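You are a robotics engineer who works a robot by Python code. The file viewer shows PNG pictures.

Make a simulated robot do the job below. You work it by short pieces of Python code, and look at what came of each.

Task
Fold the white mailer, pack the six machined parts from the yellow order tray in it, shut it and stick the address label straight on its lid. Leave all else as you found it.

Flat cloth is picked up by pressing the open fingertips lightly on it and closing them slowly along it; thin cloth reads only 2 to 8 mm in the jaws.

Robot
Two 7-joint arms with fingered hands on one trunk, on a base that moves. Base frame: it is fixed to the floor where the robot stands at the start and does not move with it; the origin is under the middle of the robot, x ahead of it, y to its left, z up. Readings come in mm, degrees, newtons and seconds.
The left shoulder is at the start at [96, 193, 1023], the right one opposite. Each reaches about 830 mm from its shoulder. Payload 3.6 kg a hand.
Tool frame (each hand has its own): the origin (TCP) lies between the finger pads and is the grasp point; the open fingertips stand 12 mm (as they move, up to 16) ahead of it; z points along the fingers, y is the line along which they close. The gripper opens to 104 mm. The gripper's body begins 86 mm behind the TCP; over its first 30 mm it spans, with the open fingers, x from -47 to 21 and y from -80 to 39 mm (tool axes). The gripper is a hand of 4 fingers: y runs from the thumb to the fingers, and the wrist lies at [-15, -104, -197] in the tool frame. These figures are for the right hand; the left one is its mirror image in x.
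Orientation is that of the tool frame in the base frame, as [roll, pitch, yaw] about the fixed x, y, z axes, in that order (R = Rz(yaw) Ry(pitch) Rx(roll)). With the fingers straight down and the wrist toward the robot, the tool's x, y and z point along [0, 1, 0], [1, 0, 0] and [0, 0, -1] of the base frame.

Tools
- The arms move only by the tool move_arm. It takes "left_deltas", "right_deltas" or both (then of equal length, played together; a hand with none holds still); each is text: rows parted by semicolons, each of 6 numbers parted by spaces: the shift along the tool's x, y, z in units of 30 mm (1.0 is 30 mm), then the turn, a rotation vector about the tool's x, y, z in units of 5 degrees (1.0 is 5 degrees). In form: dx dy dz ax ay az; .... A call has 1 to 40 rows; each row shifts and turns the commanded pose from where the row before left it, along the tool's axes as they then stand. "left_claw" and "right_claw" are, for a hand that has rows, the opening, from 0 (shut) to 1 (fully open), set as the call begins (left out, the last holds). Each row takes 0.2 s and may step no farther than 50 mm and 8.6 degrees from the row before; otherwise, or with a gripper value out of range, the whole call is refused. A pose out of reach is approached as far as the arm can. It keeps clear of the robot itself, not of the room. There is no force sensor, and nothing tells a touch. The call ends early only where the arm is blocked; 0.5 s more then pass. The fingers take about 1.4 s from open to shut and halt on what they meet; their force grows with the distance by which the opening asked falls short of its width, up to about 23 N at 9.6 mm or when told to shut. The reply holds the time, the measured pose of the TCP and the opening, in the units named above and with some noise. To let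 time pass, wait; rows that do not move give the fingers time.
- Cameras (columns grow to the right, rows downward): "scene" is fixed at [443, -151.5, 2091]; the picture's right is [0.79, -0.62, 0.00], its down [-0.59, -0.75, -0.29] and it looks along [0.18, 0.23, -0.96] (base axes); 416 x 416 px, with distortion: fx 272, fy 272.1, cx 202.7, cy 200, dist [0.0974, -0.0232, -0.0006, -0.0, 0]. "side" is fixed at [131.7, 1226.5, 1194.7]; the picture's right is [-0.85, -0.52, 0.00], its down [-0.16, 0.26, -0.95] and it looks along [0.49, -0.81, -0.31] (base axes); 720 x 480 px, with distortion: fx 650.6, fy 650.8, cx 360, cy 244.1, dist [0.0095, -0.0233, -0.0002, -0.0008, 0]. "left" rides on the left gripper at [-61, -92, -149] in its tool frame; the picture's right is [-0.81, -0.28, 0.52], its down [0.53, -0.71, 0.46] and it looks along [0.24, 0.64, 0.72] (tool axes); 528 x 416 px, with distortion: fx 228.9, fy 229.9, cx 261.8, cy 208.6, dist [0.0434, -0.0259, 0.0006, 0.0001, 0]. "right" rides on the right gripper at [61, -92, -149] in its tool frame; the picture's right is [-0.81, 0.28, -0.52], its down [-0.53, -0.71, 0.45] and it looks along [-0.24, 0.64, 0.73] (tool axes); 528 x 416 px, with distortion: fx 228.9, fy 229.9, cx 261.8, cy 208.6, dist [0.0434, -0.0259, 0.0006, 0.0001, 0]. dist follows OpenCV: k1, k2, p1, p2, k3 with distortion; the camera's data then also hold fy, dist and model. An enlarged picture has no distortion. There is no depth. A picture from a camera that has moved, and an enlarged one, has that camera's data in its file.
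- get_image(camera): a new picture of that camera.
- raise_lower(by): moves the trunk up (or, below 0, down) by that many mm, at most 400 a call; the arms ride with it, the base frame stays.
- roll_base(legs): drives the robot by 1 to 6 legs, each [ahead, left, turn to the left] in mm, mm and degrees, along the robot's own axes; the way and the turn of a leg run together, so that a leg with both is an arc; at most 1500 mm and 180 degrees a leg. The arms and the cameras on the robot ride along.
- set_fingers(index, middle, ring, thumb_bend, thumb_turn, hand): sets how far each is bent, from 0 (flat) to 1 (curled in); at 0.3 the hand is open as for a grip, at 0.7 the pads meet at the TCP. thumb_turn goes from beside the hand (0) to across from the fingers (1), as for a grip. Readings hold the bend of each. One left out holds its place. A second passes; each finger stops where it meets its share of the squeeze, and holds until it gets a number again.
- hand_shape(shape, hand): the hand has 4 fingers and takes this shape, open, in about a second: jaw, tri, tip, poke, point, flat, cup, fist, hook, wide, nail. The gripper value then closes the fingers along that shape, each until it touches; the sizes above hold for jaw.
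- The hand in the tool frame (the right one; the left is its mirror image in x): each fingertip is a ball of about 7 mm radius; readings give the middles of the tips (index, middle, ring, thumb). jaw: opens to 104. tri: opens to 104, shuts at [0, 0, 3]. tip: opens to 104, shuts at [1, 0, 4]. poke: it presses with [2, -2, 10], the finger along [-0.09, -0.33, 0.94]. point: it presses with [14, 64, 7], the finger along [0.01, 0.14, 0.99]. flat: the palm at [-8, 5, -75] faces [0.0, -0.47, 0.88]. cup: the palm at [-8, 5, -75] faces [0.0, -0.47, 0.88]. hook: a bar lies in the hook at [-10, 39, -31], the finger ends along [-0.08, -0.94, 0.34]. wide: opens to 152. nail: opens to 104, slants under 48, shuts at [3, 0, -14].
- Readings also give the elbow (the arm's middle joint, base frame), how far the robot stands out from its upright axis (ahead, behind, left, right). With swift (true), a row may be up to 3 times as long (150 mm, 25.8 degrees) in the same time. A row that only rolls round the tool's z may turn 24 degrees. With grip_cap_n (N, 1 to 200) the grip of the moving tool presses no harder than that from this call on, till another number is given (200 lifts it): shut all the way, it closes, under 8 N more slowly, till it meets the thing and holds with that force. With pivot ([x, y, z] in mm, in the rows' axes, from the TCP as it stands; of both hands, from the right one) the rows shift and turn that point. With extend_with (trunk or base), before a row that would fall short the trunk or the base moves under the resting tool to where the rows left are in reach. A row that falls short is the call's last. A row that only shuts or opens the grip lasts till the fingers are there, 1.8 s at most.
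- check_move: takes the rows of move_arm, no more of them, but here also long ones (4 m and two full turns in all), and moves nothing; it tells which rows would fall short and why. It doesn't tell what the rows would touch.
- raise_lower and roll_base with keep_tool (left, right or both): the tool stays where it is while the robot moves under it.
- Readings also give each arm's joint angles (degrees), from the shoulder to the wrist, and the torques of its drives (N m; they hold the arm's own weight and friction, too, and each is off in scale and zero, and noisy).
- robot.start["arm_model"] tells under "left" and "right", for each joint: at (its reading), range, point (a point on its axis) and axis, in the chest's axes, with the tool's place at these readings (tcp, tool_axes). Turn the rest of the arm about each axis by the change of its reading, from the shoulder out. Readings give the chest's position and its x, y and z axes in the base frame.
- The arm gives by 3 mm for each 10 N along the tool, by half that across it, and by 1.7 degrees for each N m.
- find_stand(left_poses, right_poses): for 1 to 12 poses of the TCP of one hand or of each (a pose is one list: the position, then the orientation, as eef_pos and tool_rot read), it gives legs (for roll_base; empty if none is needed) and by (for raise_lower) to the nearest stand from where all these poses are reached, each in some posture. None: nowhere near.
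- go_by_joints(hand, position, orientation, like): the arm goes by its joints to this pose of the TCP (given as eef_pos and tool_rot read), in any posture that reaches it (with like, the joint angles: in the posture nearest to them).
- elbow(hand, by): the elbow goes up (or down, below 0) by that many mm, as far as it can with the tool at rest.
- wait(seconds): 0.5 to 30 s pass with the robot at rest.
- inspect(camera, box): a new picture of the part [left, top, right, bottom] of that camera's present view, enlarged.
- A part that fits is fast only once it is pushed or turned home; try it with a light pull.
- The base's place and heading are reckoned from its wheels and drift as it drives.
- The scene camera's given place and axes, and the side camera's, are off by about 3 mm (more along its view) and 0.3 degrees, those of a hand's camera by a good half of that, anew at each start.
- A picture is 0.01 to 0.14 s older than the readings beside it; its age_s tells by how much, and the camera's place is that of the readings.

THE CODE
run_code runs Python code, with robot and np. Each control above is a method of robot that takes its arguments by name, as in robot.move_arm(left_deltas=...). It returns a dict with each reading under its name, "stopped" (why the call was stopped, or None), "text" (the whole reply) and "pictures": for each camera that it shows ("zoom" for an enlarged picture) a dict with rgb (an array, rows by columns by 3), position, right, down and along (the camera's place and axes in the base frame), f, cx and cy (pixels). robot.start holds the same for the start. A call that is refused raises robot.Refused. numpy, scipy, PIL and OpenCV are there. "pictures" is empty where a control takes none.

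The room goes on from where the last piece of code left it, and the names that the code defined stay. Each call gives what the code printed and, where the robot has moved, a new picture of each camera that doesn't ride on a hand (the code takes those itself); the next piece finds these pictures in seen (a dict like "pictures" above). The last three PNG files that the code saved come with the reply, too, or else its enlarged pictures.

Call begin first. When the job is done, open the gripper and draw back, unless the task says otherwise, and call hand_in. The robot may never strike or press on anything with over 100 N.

Request:
begin()

```text
The code runs in /workdir/runs/start0.
time: 0.0
left_eef_pos: [408.4, 358.9, 1067.8]
left_tool_rot: [-180.0, 0.0, 90.0]
left_grip_width: 103.6
left_shape: jaw
left_bend: [0.3, 0.3, 0.3, 0.3, 0.97]
left_fingertips: [[-5.9, 57.7, 3.4], [11.2, 59.4, 3.9], [28.1, 60.2, -0.1], [0.7, -59.1, 2.3]]
left_joint angles: [53.8, 101.4, 25.9, 115.9, 102.1, -90.3, 30.4]
left_joint torques: [5.02, 10.8, 6.05, -2.25, -0.25, 0.61, -0.04]
left_elbow: [98.6, 496.1, 1097.6]
right_eef_pos: [556.9, -83.9, 1076.4]
right_tool_rot: [179.9, 0.0, 89.9]
right_grip_width: 103.6
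right_shape: jaw
right_bend: [0.3, 0.3, 0.3, 0.3, 0.97]
right_fingertips: [[6.0, 58.4, 2.8], [-10.6, 58.9, 3.8], [-27.3, 59.0, 0.8], [-0.3, -59.5, 2.3]]
right_joint angles: [139.2, 28.1, -58.2, 96.0, -110.8, 110.4, -122.0]
right_joint torques: [13.36, -0.42, 6.33, -0.2, -0.63, -0.34, 0.04]
right_elbow: [373.5, -315.1, 1099.3]
trunk travel left (down, up): [-250.0, 286.0]
robot x, y, heading: [2.5, -2.8, -0.2]
stands out: [633.0, 292.0, 567.0, 393.0]
chest position: [79.6, -0.8, 1035.3]
chest axes: [[0.8012, 0.0, -0.5984], [0.0, 1.0, 0.0], [0.5984, 0.0, 0.8012]]
at 0 s; pictures: scene, side
```

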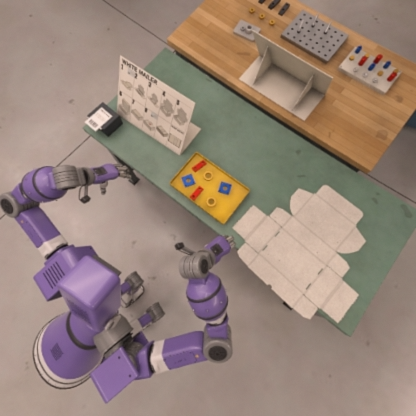

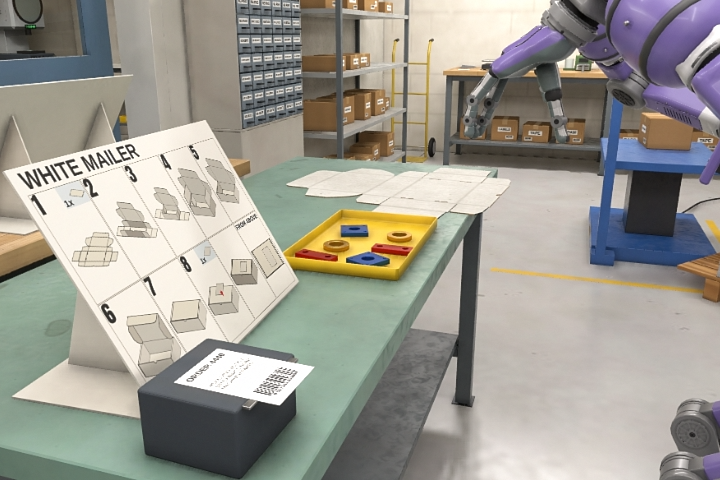

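```python
from PIL import Image
import json
print(robot.start.keys())
print(robot.start['arm_model'])
a=robot.inspect(camera='side',box=[0,110,310,390])
print(a['text'])
Image.fromarray(a['pictures']['zoom']['rgb']).save('a.png')
a=robot.inspect(camera='scene',box=[225,175,375,325])
Image.fromarray(a['pictures']['zoom']['rgb']).save('b.png')
print({k:v for k,v in a['pictures']['zoom'].items() if k!='rgb'},a['pictures']['zoom']['rgb'].shape)
a=robot.inspect(camera='scene',box=[105,50,210,155])
Image.fromarray(a['pictures']['zoom']['rgb']).save('c.png')
```

```text
dict_keys(['stopped', 'text', 'time', 'left_eef_pos', 'left_tool_rot', 'left_grip_width', 'left_shape', 'left_bend', 'left_fingertips', 'left_joint angles', 'left_joint torques', 'left_elbow', 'right_eef_pos', 'right_tool_rot', 'right_grip_width', 'right_shape', 'right_bend', 'right_fingertips', 'right_joint angles', 'right_joint torques', 'right_elbow', 'trunk travel left (down, up)', 'robot x, y, heading', 'stands out', 'chest position', 'chest axes', 'pictures', 'arm_model'])
{'left': {'at': [53.82, 101.38, 25.89, 115.92, 102.05, -90.29, 30.4], 'range': [[-66.0, 170.0], [-23.0, 147.0], [-147.0, 147.0], [2.0, 144.0], [-164.0, 164.0], [-115.0, 115.0], [-172.0, 172.0]], 'point': [[20.0, 124.6, 0.0], [20.0, 192.6, 0.0], [5.1, 284.4, 10.9], [-24.3, 496.0, 64.9], [-4.3, 473.9, 156.9], [42.0, 374.8, 319.3], [94.8, 374.8, 303.9]], 'axis': [[0.0, -1.0, 0.0], [0.5903, 0.0, 0.8072], [0.1593, -0.9803, -0.1165], [0.9696, 0.1776, -0.1682], [-0.2365, 0.506, -0.8295], [-0.1416, -0.8625, -0.4858], [-0.96, 0.0, 0.2799]], 'slides': [False, False, False, False, False, False, False], 'tcp': [243.7, 359.8, 223.8], 'tool_axes': [[0.0, 1.0, 0.0], [0.8013, -0.0001, 0.5983], [0.5983, 0.0, -0.8013]]}, 'right': {'at': [139.15, 28.1, -58.21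, 96.01, -110.83, 110.41, -121.99], 'range': [[-66.0, 170.0], [-23.0, 147.0], [-147.0, 147.0], [2.0, 144.0], [-164.0, 164.0], [-115.0, 115.0], [-172.0, 172.0]], 'point': [[20.0, -124.6, 0.0], [20.0, -192.6, 0.0], [74.0, -236.7, 62.5], [196.0, -317.7, 227.1], [194.2, -255.8, 301.3], [155.8, -100.1, 413.7], [208.6, -100.1, 398.4]], 'axis': [[0.0, -1.0, 0.0], [0.7565, 0.0, -0.654], [0.577, -0.471, 0.6673], [-0.8052, -0.4648, 0.3682], [-0.1964, 0.795, 0.574], [-0.2365, 0.5297, -0.8146], [0.9603, 0.0, -0.2789]], 'slides': [False, False, False, False, False, False, False], 'tcp': [357.6, -85.1, 318.4], 'tool_axes': [[0.0, 1.0, -0.0002], [0.8007, 0.0001, 0.5991], [0.5991, -0.0001, -0.8007]]}}
1.72 times; it has an f, cx and cy of its own
{'position': array([ 443. , -151.5, 2091. ]), 'right': array([ 0.7864, -0.6178,  0.    ]), 'down': array([-0.5903, -0.7514, -0.2947]), 'along': array([ 0.1821,  0.2318, -0.9556]), 'f': 766.8, 'cx': -57.8, 'cy': 70.1, 'age_s': 0.132} (416, 416, 3)
at 0 s; pictures: a.png, b.png, c.png
```

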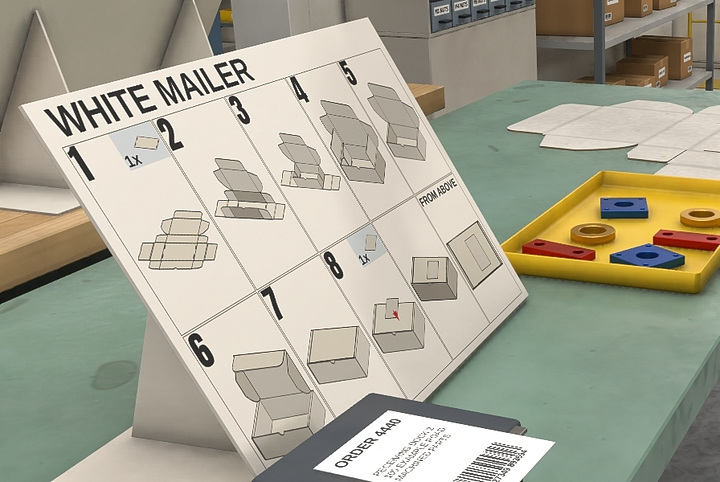

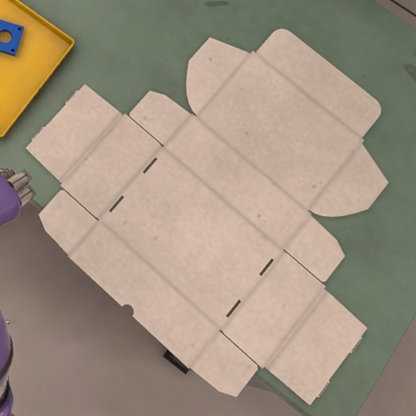

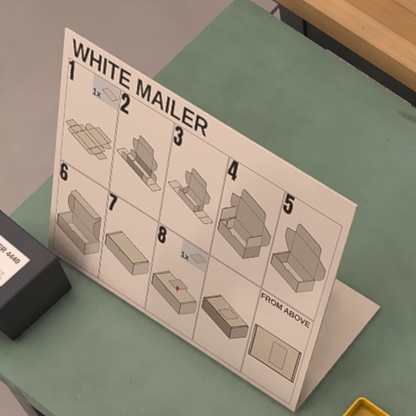

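```python
import cv2
from scipy.spatial.transform import Rotation as Rot
def save(p,name,scale=1):
    im=Image.fromarray(p['rgb'] if isinstance(p,dict) else p)
    if scale!=1: im=im.resize((int(im.width*scale),int(im.height*scale)),Image.LANCZOS)
    im.save(name)
L=robot.get_image(camera='left')['pictures']['left'];R=robot.get_image(camera='right')['pictures']['right']
print({k:v for k,v in L.items() if k!='rgb'})
save(np.hstack([L['rgb'],R['rgb']]),'a.png',1.5)
a=robot.inspect(camera='side',box=[60,140,180,280]);save(a['pictures']['zoom'],'b.png',1.5)
a=robot.inspect(camera='side',box=[145,130,265,250]);save(a['pictures']['zoom'],'c.png',1.5)
```

```text
{'position': array([ 317. ,  297.5, 1218.1]), 'right': array([-0.2776, -0.8103, -0.5162]), 'down': array([-0.7135,  0.5337, -0.454 ]), 'along': array([ 0.6433,  0.2423, -0.7262]), 'f': 228.9, 'cx': 261.8, 'cy': 208.6, 'fy': 229.9, 'dist': array([ 0.0434, -0.0259,  0.0006,  0.0001,  0.    ]), 'model': 'radial', 'age_s': 0.141}
at 0 s; pictures: a.png, b.png, c.png
```

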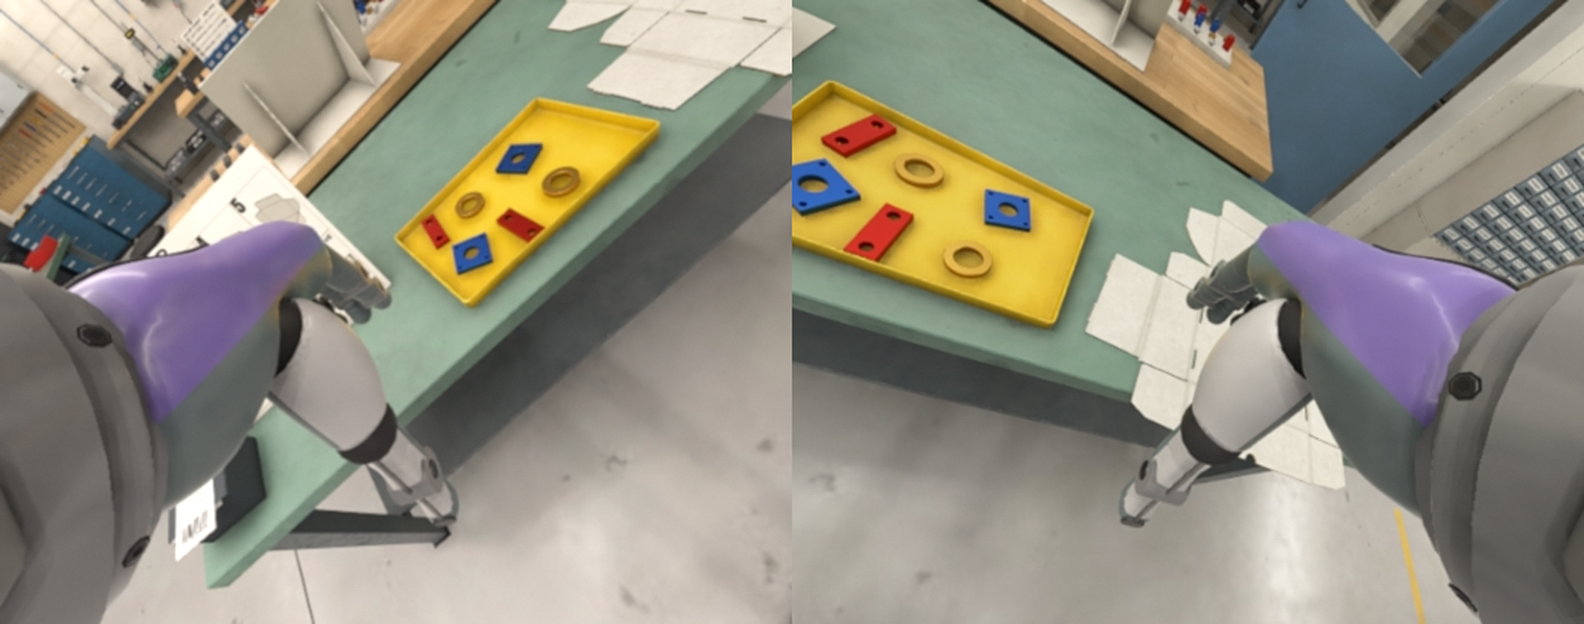

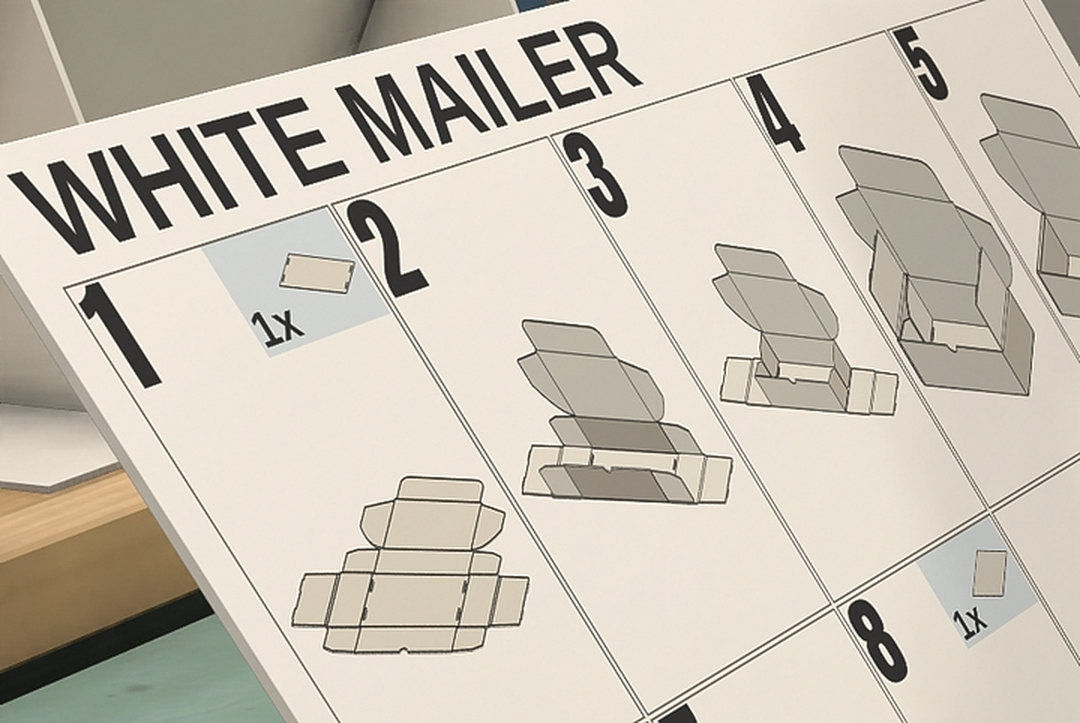

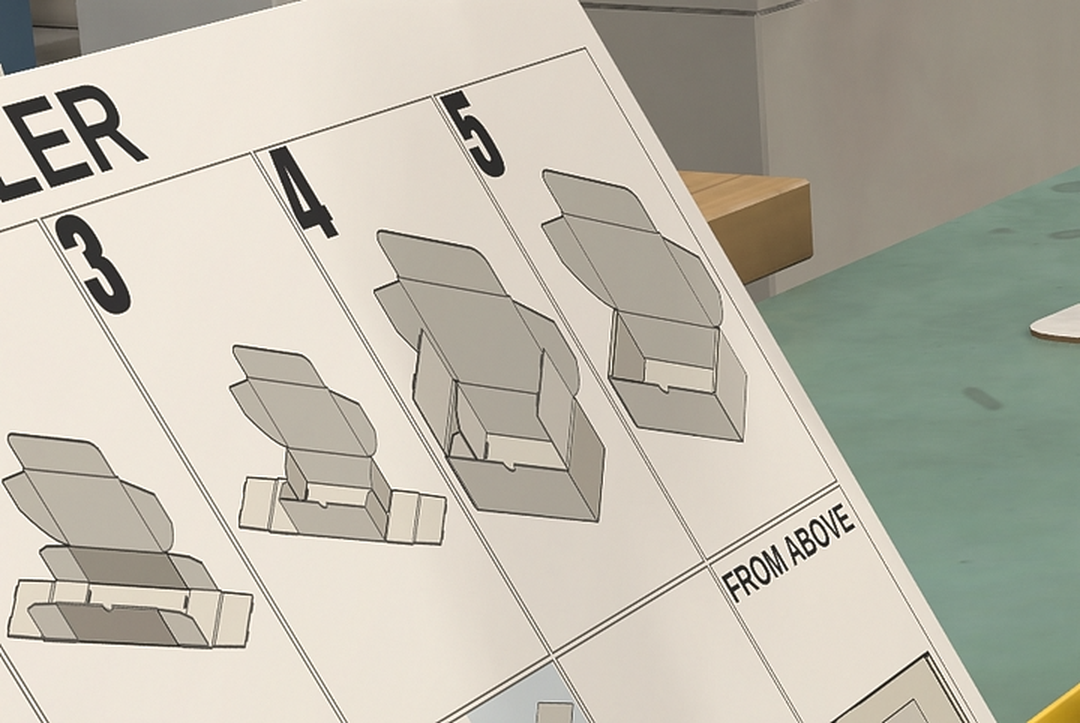

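```python
a=robot.inspect(camera='side',box=[95,270,225,390]);save(a['pictures']['zoom'],'a.png',1.5)
a=robot.inspect(camera='side',box=[180,205,300,325]);save(a['pictures']['zoom'],'b.png',1.5)
a=robot.inspect(camera='side',box=[130,320,330,480]);save(a['pictures']['zoom'],'c.png',1.5)
```

```text
at 0 s; pictures: a.png, b.png, c.png
```

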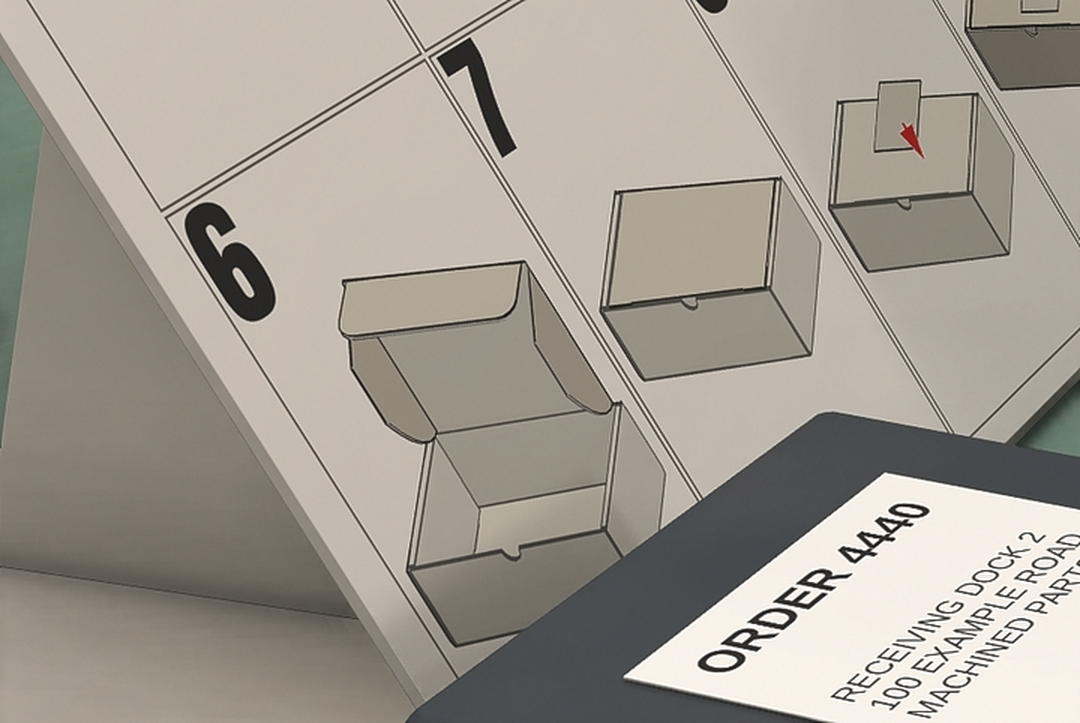

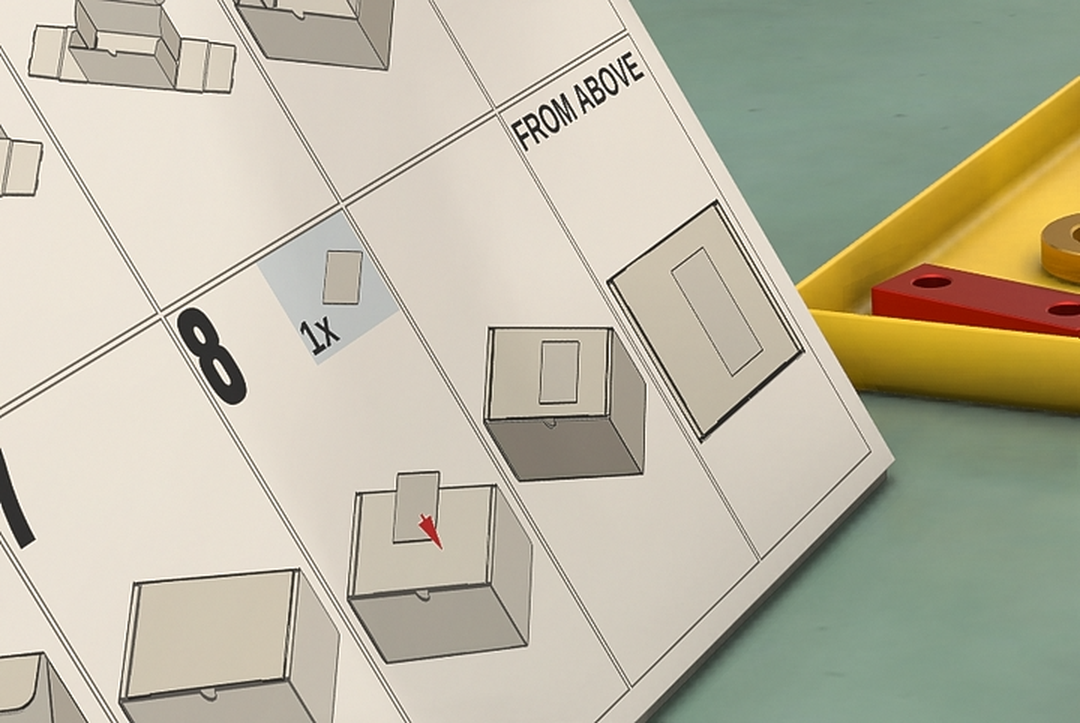

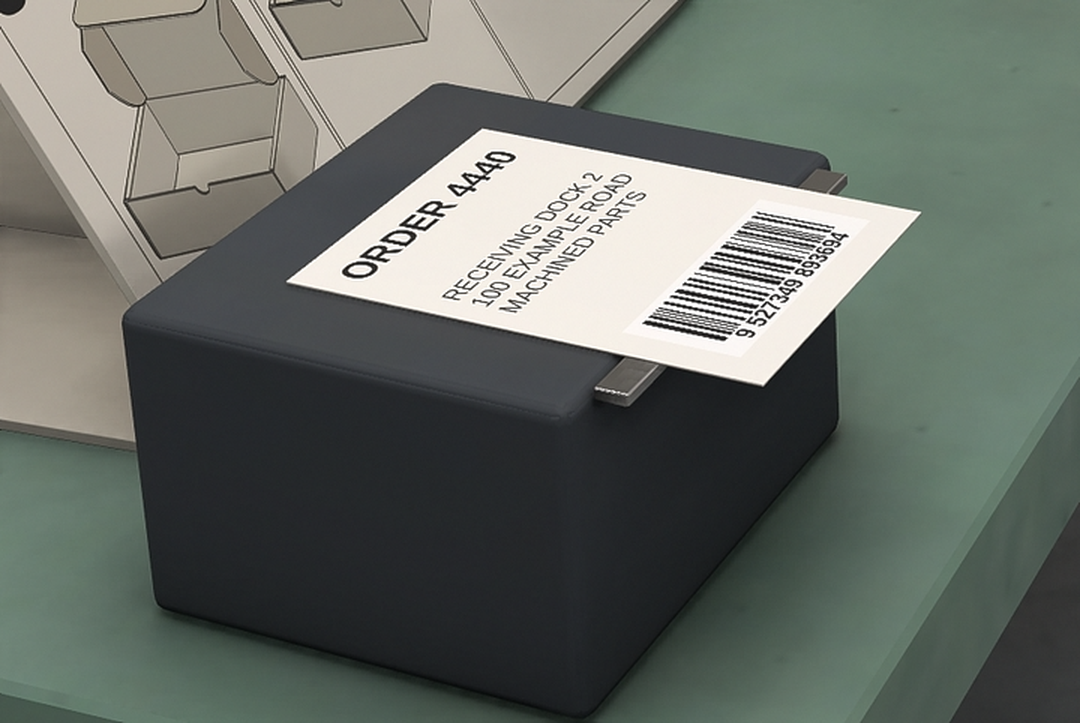

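```python
def camK(p):
    K=np.array([[p['f'],0,p['cx']],[0,p.get('fy',p['f']),p['cy']],[0,0,1.]])
    d=np.array(p.get('dist',np.zeros(5)),float)
    Rm=np.array([p['right'],p['down'],p['along']],float)
    u,s,vt=np.linalg.svd(Rm);Rm=u@vt
    return K,d,Rm,np.array(p['position'],float)
def ray(p,uv):
    K,d,Rm,c=camK(p)
    n=cv2.undistortPointsIter(np.array([[uv]],float),K,d,None,None,(3,100,1e-9))[0,0]
    v=Rm.T@np.array([n[0],n[1],1]);return c,v/np.linalg.norm(v)
def onz(p,uv,z):
    c,v=ray(p,uv);return c+v*(z-c[2])/v[2]
def onplane(p,uv,p0,n):
    c,v=ray(p,uv);return c+v*((np.array(p0)-c)@np.array(n))/(v@np.array(n))
def proj(p,P):
    K,d,Rm,c=camK(p);P=np.array(P,float).reshape(-1,3)
    Q=(P-c)@Rm.T
    x=Q[:,0]/Q[:,2];y=Q[:,1]/Q[:,2];r2=x*x+y*y
    f=1+d[0]*r2+d[1]*r2*r2
    xd=x*f+2*d[2]*x*y+d[3]*(r2+2*x*x);yd=y*f+d[2]*(r2+2*y*y)+2*d[3]*x*y
    o=np.stack([K[0,0]*xd+K[0,2],K[1,1]*yd+K[1,2]],1)
    o[(Q[:,2]<=0)|(r2>3)]=-1e4
    return o
def tri(*obs):
    A=np.zeros((3,3));b=np.zeros(3);rs=[]
    for p,uv in obs:
        c,v=ray(p,uv);M=np.eye(3)-np.outer(v,v);A+=M;b+=M@c;rs.append((M,c))
    X=np.linalg.solve(A,b)
    return X,[float(np.linalg.norm(M@(X-c))) for M,c in rs]
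def topview(p,z,x0,x1,y0,y1,s=2,grid=50):
    # image: up = +x, left=+y
    H=int((x1-x0)*s);W=int((y1-y0)*s)
    xs=x1-np.arange(H)/s;ys=y1-np.arange(W)/s
    X,Y=np.meshgrid(xs,ys,indexing='ij')
    uv=proj(p,np.stack([X.ravel(),Y.ravel(),np.full(X.size,z)],1)).reshape(H,W,2).astype(np.float32)
    im=cv2.remap(p['rgb'],uv[...,0],uv[...,1],cv2.INTER_CUBIC)
    im=np.ascontiguousarray(im)
    if grid:
        for x in np.arange(np.ceil(x0/grid)*grid,x1,grid):
            r=int((x1-x)*s);cv2.line(im,(0,r),(12,r),(255,0,0),1);cv2.putText(im,str(int(x)),(14,r+4),0,0.4,(255,0,0),1)
            for y in np.arange(np.ceil(y0/grid)*grid,y1,grid):
                cv2.drawMarker(im,(int((y1-y)*s),r),(255,0,0),0,5,1)
        for y in np.arange(np.ceil(y0/grid)*grid,y1,grid):
            c=int((y1-y)*s);cv2.line(im,(c,0),(c,12),(255,0,0),1);cv2.putText(im,str(int(y)),(c-14,24),0,0.4,(255,0,0),1)
    return im
def zoom(cam,box):
    return robot.inspect(camera=cam,box=[int(b) for b in box])['pictures']['zoom']
np.set_printoptions(precision=1,suppress=True,linewidth=160)
S0=robot.start['pictures']['scene'];D0=robot.start['pictures']['side']
z1=zoom('scene',[165,145,255,235]);z2=zoom('side',[275,150,520,290])
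save(z1,'a.png',2);save(z2,'b.png',2)
print(z1['rgb'].shape,z2['rgb'].shape)
```

```text
(416, 416, 3) (482, 720, 3)
at 0 s; pictures: a.png, b.png
```

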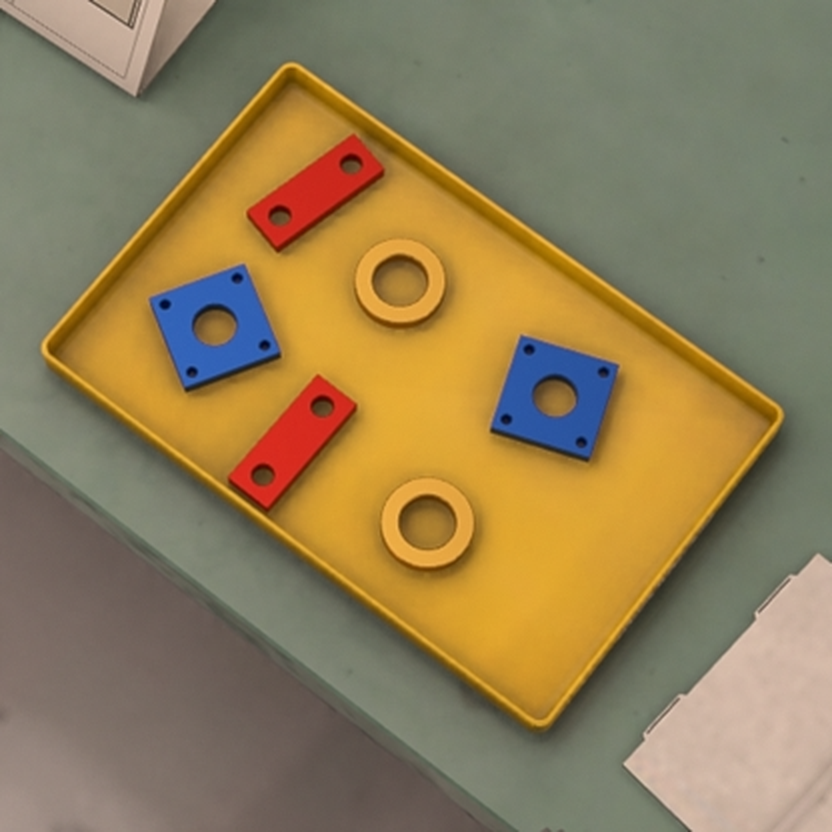

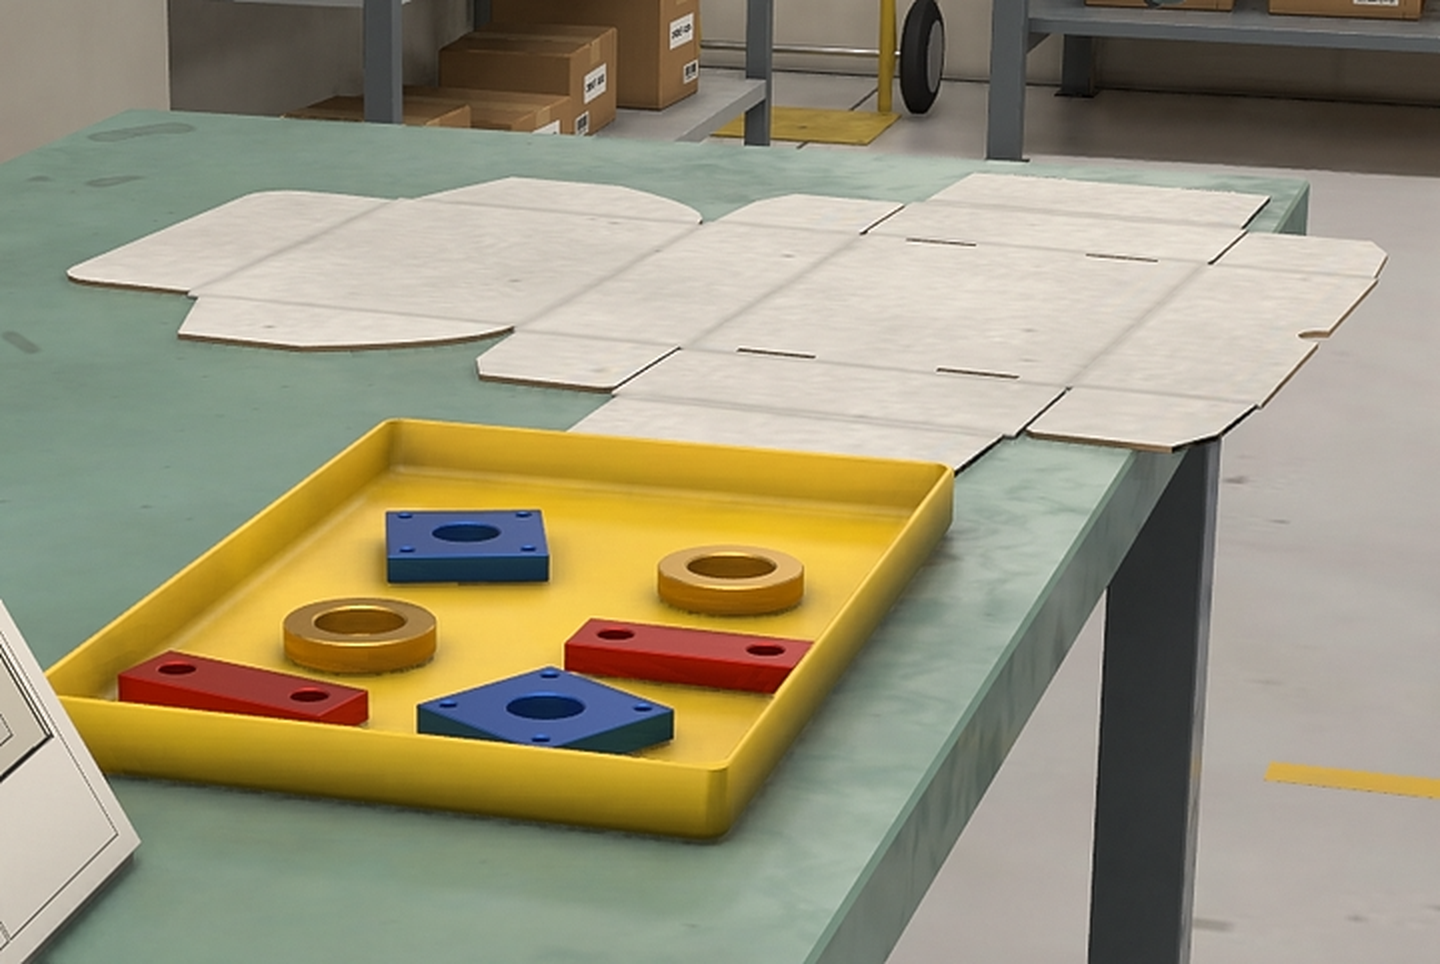

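```python
def h(u,v,s=2): return ((u+.5)/s-.5,(v+.5)/s-.5)
print('blue1',tri((z1,h(555,396)),(z2,h(466,531))))
print('blue2',tri((z1,h(214,324)),(z2,h(545,706))))
print('ring1',tri((z1,h(400,281)),(z2,h(360,618))))
print('ring2',tri((z1,h(428,522)),(z2,h(731,564))))
print('card corner',tri((z1,h(137,96)),(z2,h(133,860))))
print('tray c',tri((z1,h(45,352)),(z2,h(722,765))),tri((z1,h(541,727)),(z2,h(948,464))),tri((z1,h(781,413)),(z2,h(390,420))))
z3=zoom('scene',[225,175,375,325])
print('slots',tri((z3,(150,165)),(z2,h(777,353))),tri((z3,(116,204)),(z2,h(978,373))),tri((z3,(266,267)),(z2,h(941,242))),tri((z3,(233,308)),(z2,h(1122,258))))
```

```text
blue1 (array([810.5, 138.8, 812.5]), [2.0431537168965677, 2.043153716896661])
blue2 (array([691.4, 285.1, 812.9]), [1.9429581243595655, 1.9429581243594827])
ring1 (array([786.5, 242.3, 813.1]), [1.7992049498418252, 1.7992049498419305])
ring2 (array([712.6, 125.9, 812.6]), [1.9972870186627496, 1.9972870186628982])
card corner (array([742.9, 425.6, 799.8]), [2.278090001316913, 2.2780900013168037])
tray c (array([608.9, 325.4, 822. ]), [1.608439056214329, 1.6084390562143926]) (array([688.5,   2.8, 821.6]), [1.042684869412475, 1.0426848694126185]) (array([896.4,  55. , 821.6]), [2.0852979870475625, 2.0852979870476793])
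slots (array([ 859.3, -189.8,  800.5]), [2.819338233412325, 2.8193382334123505]) (array([ 770.7, -202.8,  800.3]), [2.013012682644559, 2.0130126826448698]) (array([ 894.6, -430.3,  799.7]), [2.3895344655323725, 2.389534465532571]) (array([ 806.8, -442.9,  799.5]), [2.73652080524231, 2.736520805242385])
at 0 s; pictures: 014_zoom.png
```

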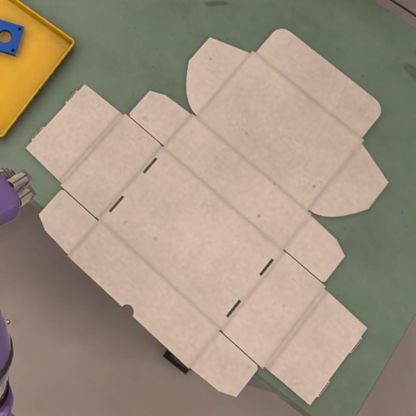

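```python
save(topview(z3,801,600,1250,-700,50,s=1.7),'a.png')
save(topview(S0,800,300,1500,-900,1000,s=0.75,grid=100),'b.png')
```

```text
at 0 s; pictures: a.png, b.png
```

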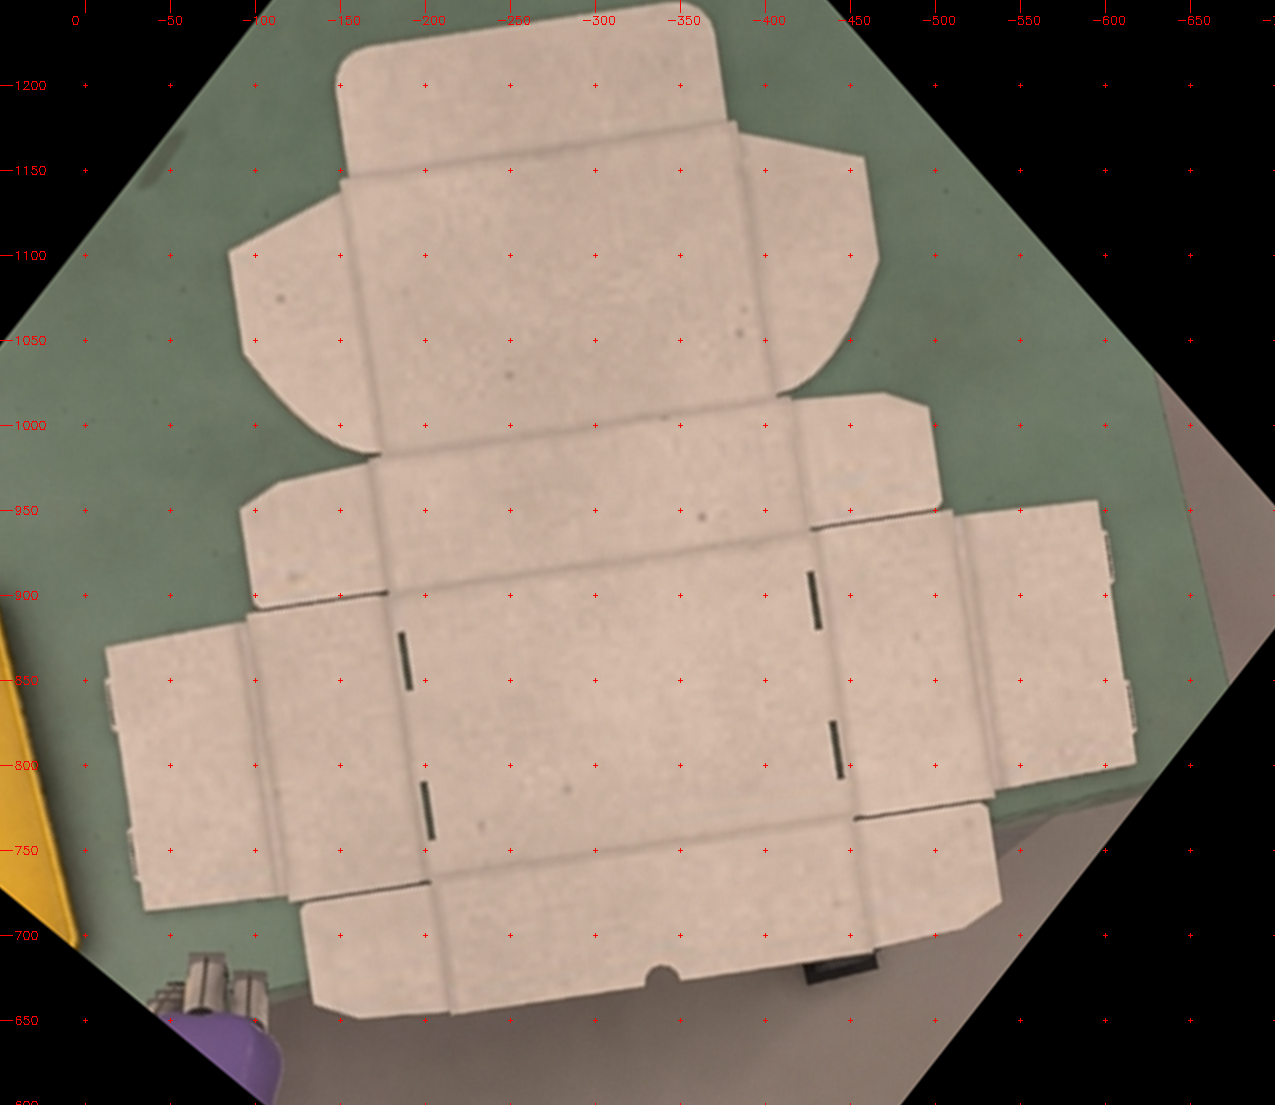

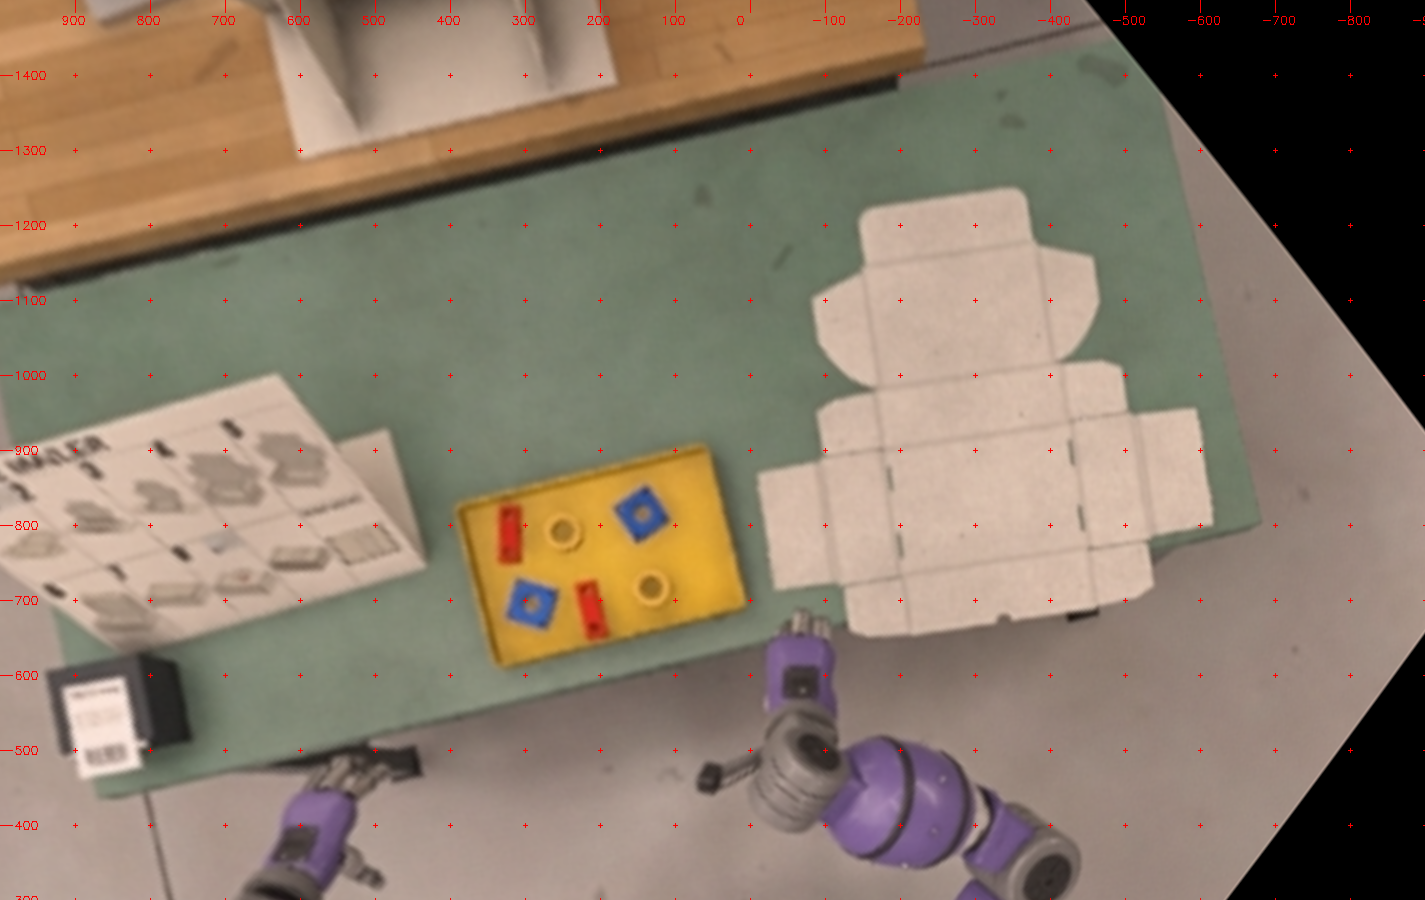

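```python
class Fr:
    def __init__(s,x,y,yaw,z=0):
        s.o=np.array([x,y,z],float);s.yaw=yaw;s.R=Rot.from_euler('z',yaw,degrees=True).as_matrix()
    def w(s,p): return np.array(p,float)@s.R.T+s.o
    def l(s,p): return (np.array(p,float)-s.o)@s.R
def planeview(p,F,z,x0,x1,y0,y1,s=2,grid=50):
    H=int((x1-x0)*s);W=int((y1-y0)*s)
    xs=x1-np.arange(H)/s;ys=y1-np.arange(W)/s
    X,Y=np.meshgrid(xs,ys,indexing='ij')
    uv=proj(p,F.w(np.stack([X.ravel(),Y.ravel(),np.full(X.size,z)],1))).reshape(H,W,2).astype(np.float32)
    im=np.ascontiguousarray(cv2.remap(p['rgb'],uv[...,0],uv[...,1],cv2.INTER_CUBIC))
    if grid:
        for x in np.arange(np.ceil(x0/grid)*grid,x1,grid):
            r=int((x1-x)*s);cv2.line(im,(0,r),(12,r),(255,0,0),1);cv2.putText(im,str(int(x)),(14,r+4),0,0.4,(255,0,0),1)
            for y in np.arange(np.ceil(y0/grid)*grid,y1,grid):
                cv2.drawMarker(im,(int((y1-y)*s),r),(255,0,0),0,5,1)
        for y in np.arange(np.ceil(y0/grid)*grid,y1,grid):
            c=int((y1-y)*s);cv2.line(im,(c,0),(c,12),(255,0,0),1);cv2.putText(im,str(int(y)),(c-14,24),0,0.4,(255,0,0),1)
    return im
B=Fr(835,-316,8.3)
save(planeview(z3,B,801,-200,430,-330,330,s=2),'a.png')
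za=zoom('scene',[235,185,305,255]);save(za,'b.png',2)
zb=zoom('side',[380,160,510,225]);save(zb,'c.png',2)
```

```text
at 0 s; pictures: a.png, b.png, c.png
```

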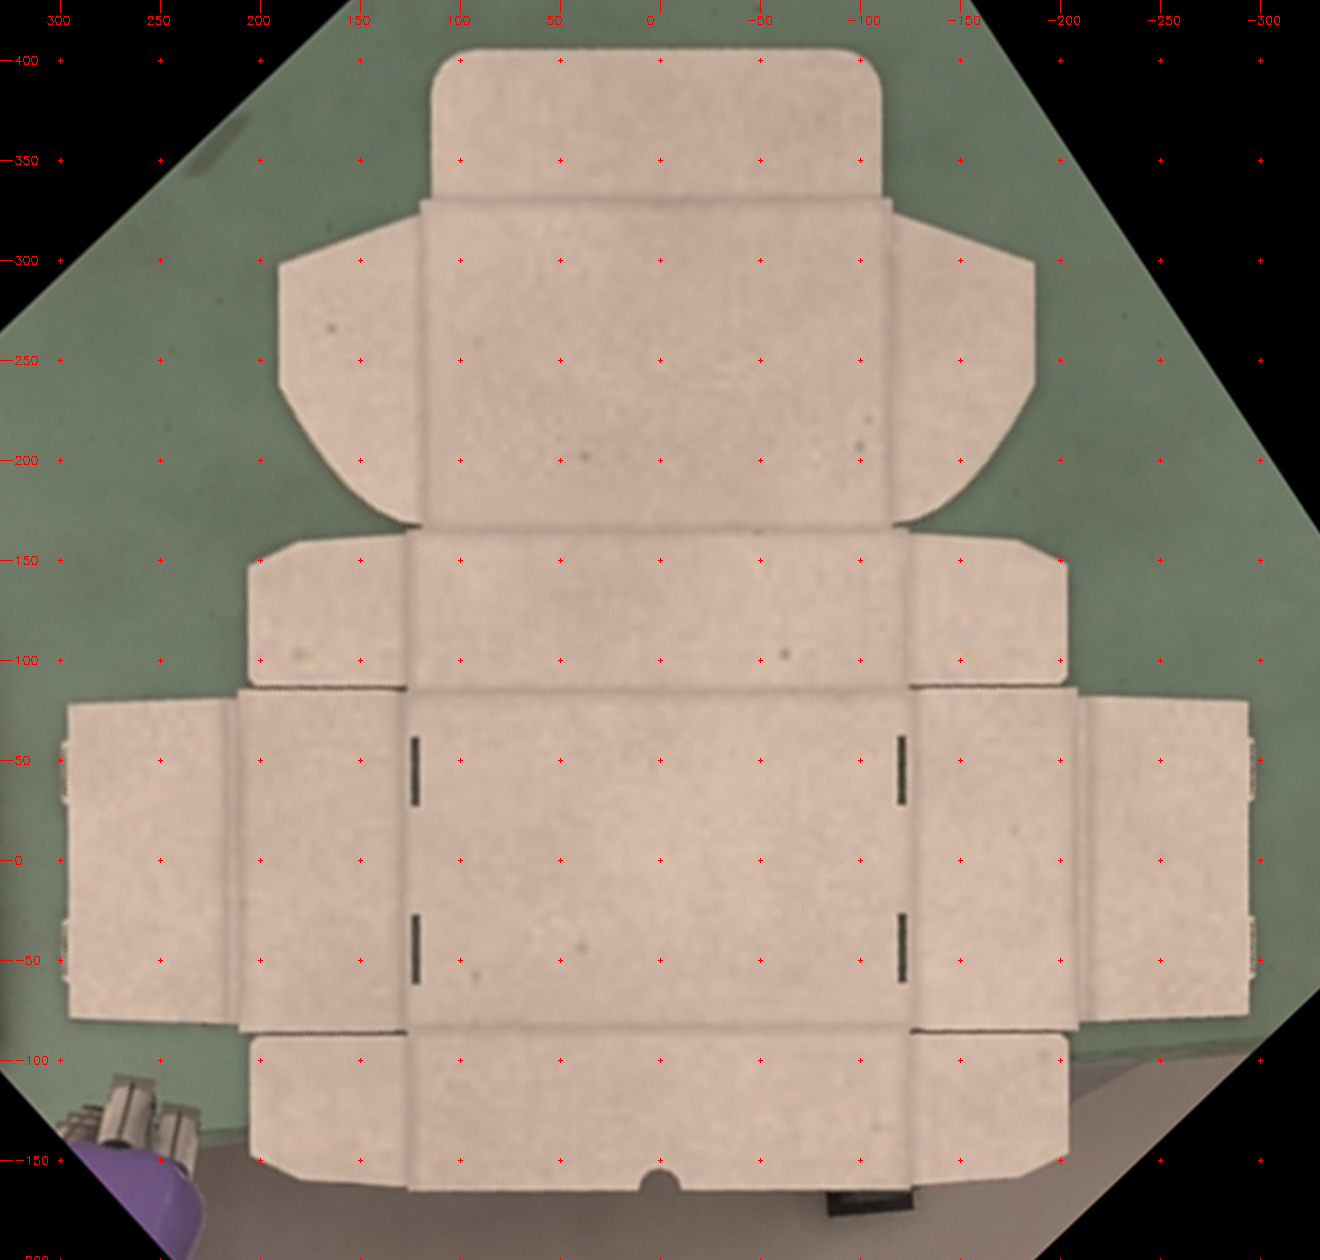

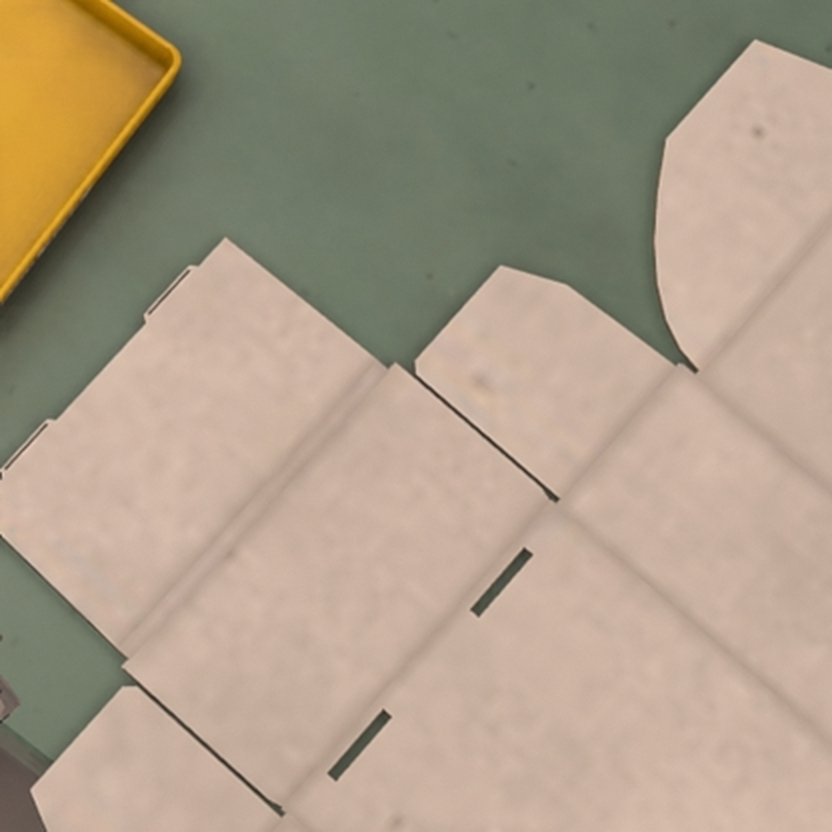

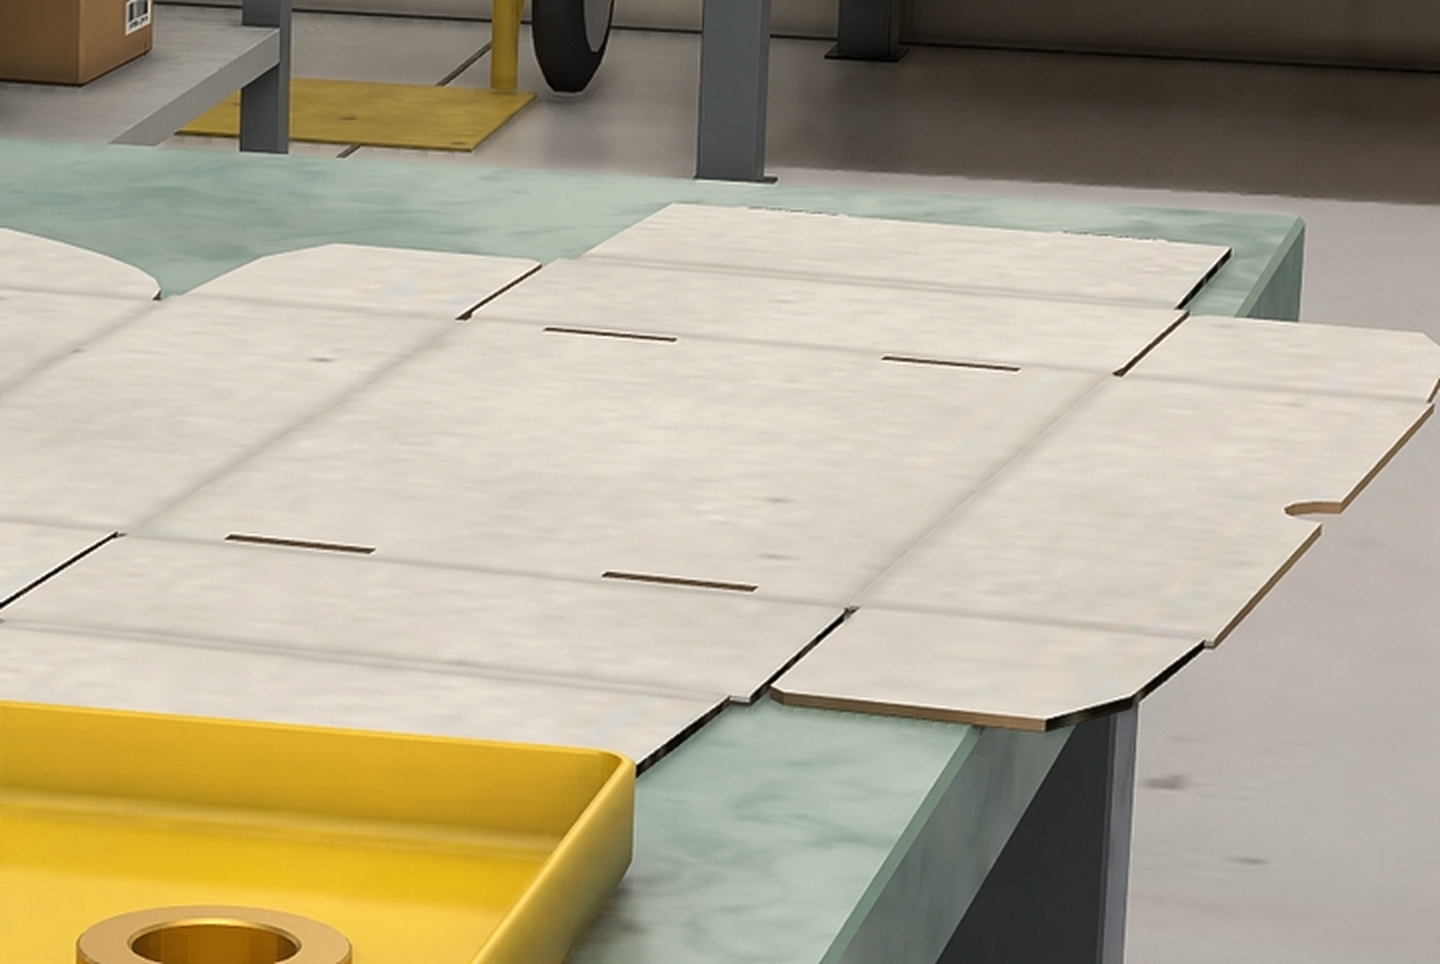

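```python
za=zoom('scene',[0,150,270,416]);save(za,'a.png',2)
zb=zoom('side',[450,0,650,150]);save(zb,'b.png',1.5)
for i in range(4):
    r=robot.wait(seconds=0.5);print(r['right_eef_pos'],r['right_tool_rot'],r['robot x, y, heading'],r['right_joint torques'],r['right_joint angles'])
print(r['text'])
```

```text
[556.9, -83.9, 1076.4] [-180.0, 0.0, 89.9] [2.5, -2.8, -0.2] [13.33, -0.47, 6.36, -0.24, -0.64, -0.34, 0.06] [139.2, 28.1, -58.2, 96.0, -110.8, 110.4, -122.0]
[556.9, -83.9, 1076.4] [179.9, 0.0, 89.9] [2.5, -2.8, -0.2] [13.37, -0.52, 6.42, -0.23, -0.64, -0.33, 0.06] [139.2, 28.1, -58.2, 96.0, -110.8, 110.4, -122.0]
[556.9, -83.9, 1076.4] [179.9, 0.0, 89.9] [2.5, -2.8, -0.2] [13.29, -0.53, 6.33, -0.15, -0.64, -0.33, 0.06] [139.2, 28.1, -58.2, 96.0, -110.8, 110.4, -122.0]
[556.9, -83.9, 1076.4] [179.9, 0.0, 89.9] [2.5, -2.8, -0.2] [13.45, -0.56, 6.4, -0.24, -0.64, -0.34, 0.05] [139.2, 28.1, -58.2, 96.0, -110.8, 110.4, -122.0]
time: 2.0
left_eef_pos: [408.4, 358.9, 1067.7]
left_tool_rot: [-180.0, 0.0, 90.0]
left_grip_width: 103.6
left_shape: jaw
left_bend: [0.3, 0.3, 0.3, 0.3, 0.97]
left_fingertips: [[-5.9, 57.7, 3.4], [11.2, 59.4, 3.9], [28.1, 60.2, -0.1], [0.7, -59.1, 2.3]]
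left_joint angles: [53.8, 101.4, 25.9, 115.9, 102.1, -90.3, 30.4]
left_joint torques: [4.91, 10.77, 6.19, -2.31, -0.25, 0.56, -0.06]
left_elbow: [98.6, 496.1, 1097.6]
right_eef_pos: [556.9, -83.9, 1076.4]
right_tool_rot: [179.9, 0.0, 89.9]
right_grip_width: 103.6
right_shape: jaw
right_bend: [0.3, 0.3, 0.3, 0.3, 0.97]
right_fingertips: [[6.0, 58.4, 2.8], [-10.6, 58.9, 3.8], [-27.3, 59.0, 0.8], [-0.3, -59.5, 2.3]]
right_joint angles: [139.2, 28.1, -58.2, 96.0, -110.8, 110.4, -122.0]
right_joint torques: [13.45, -0.56, 6.4, -0.24, -0.64, -0.34, 0.05]
right_elbow: [373.5, -315.1, 1099.3]
trunk travel left (down, up): [-250.0, 286.0]
robot x, y, heading: [2.5, -2.8, -0.2]
stands out: [633.0, 292.0, 567.0, 393.0]
chest position: [79.6, -0.8, 1035.3]
chest axes: [[0.8012, 0.0, -0.5984], [0.0, 1.0, 0.0], [0.5984, 0.0, 0.8012]]
at 2 s; pictures: scene, side, a.png, b.png
```

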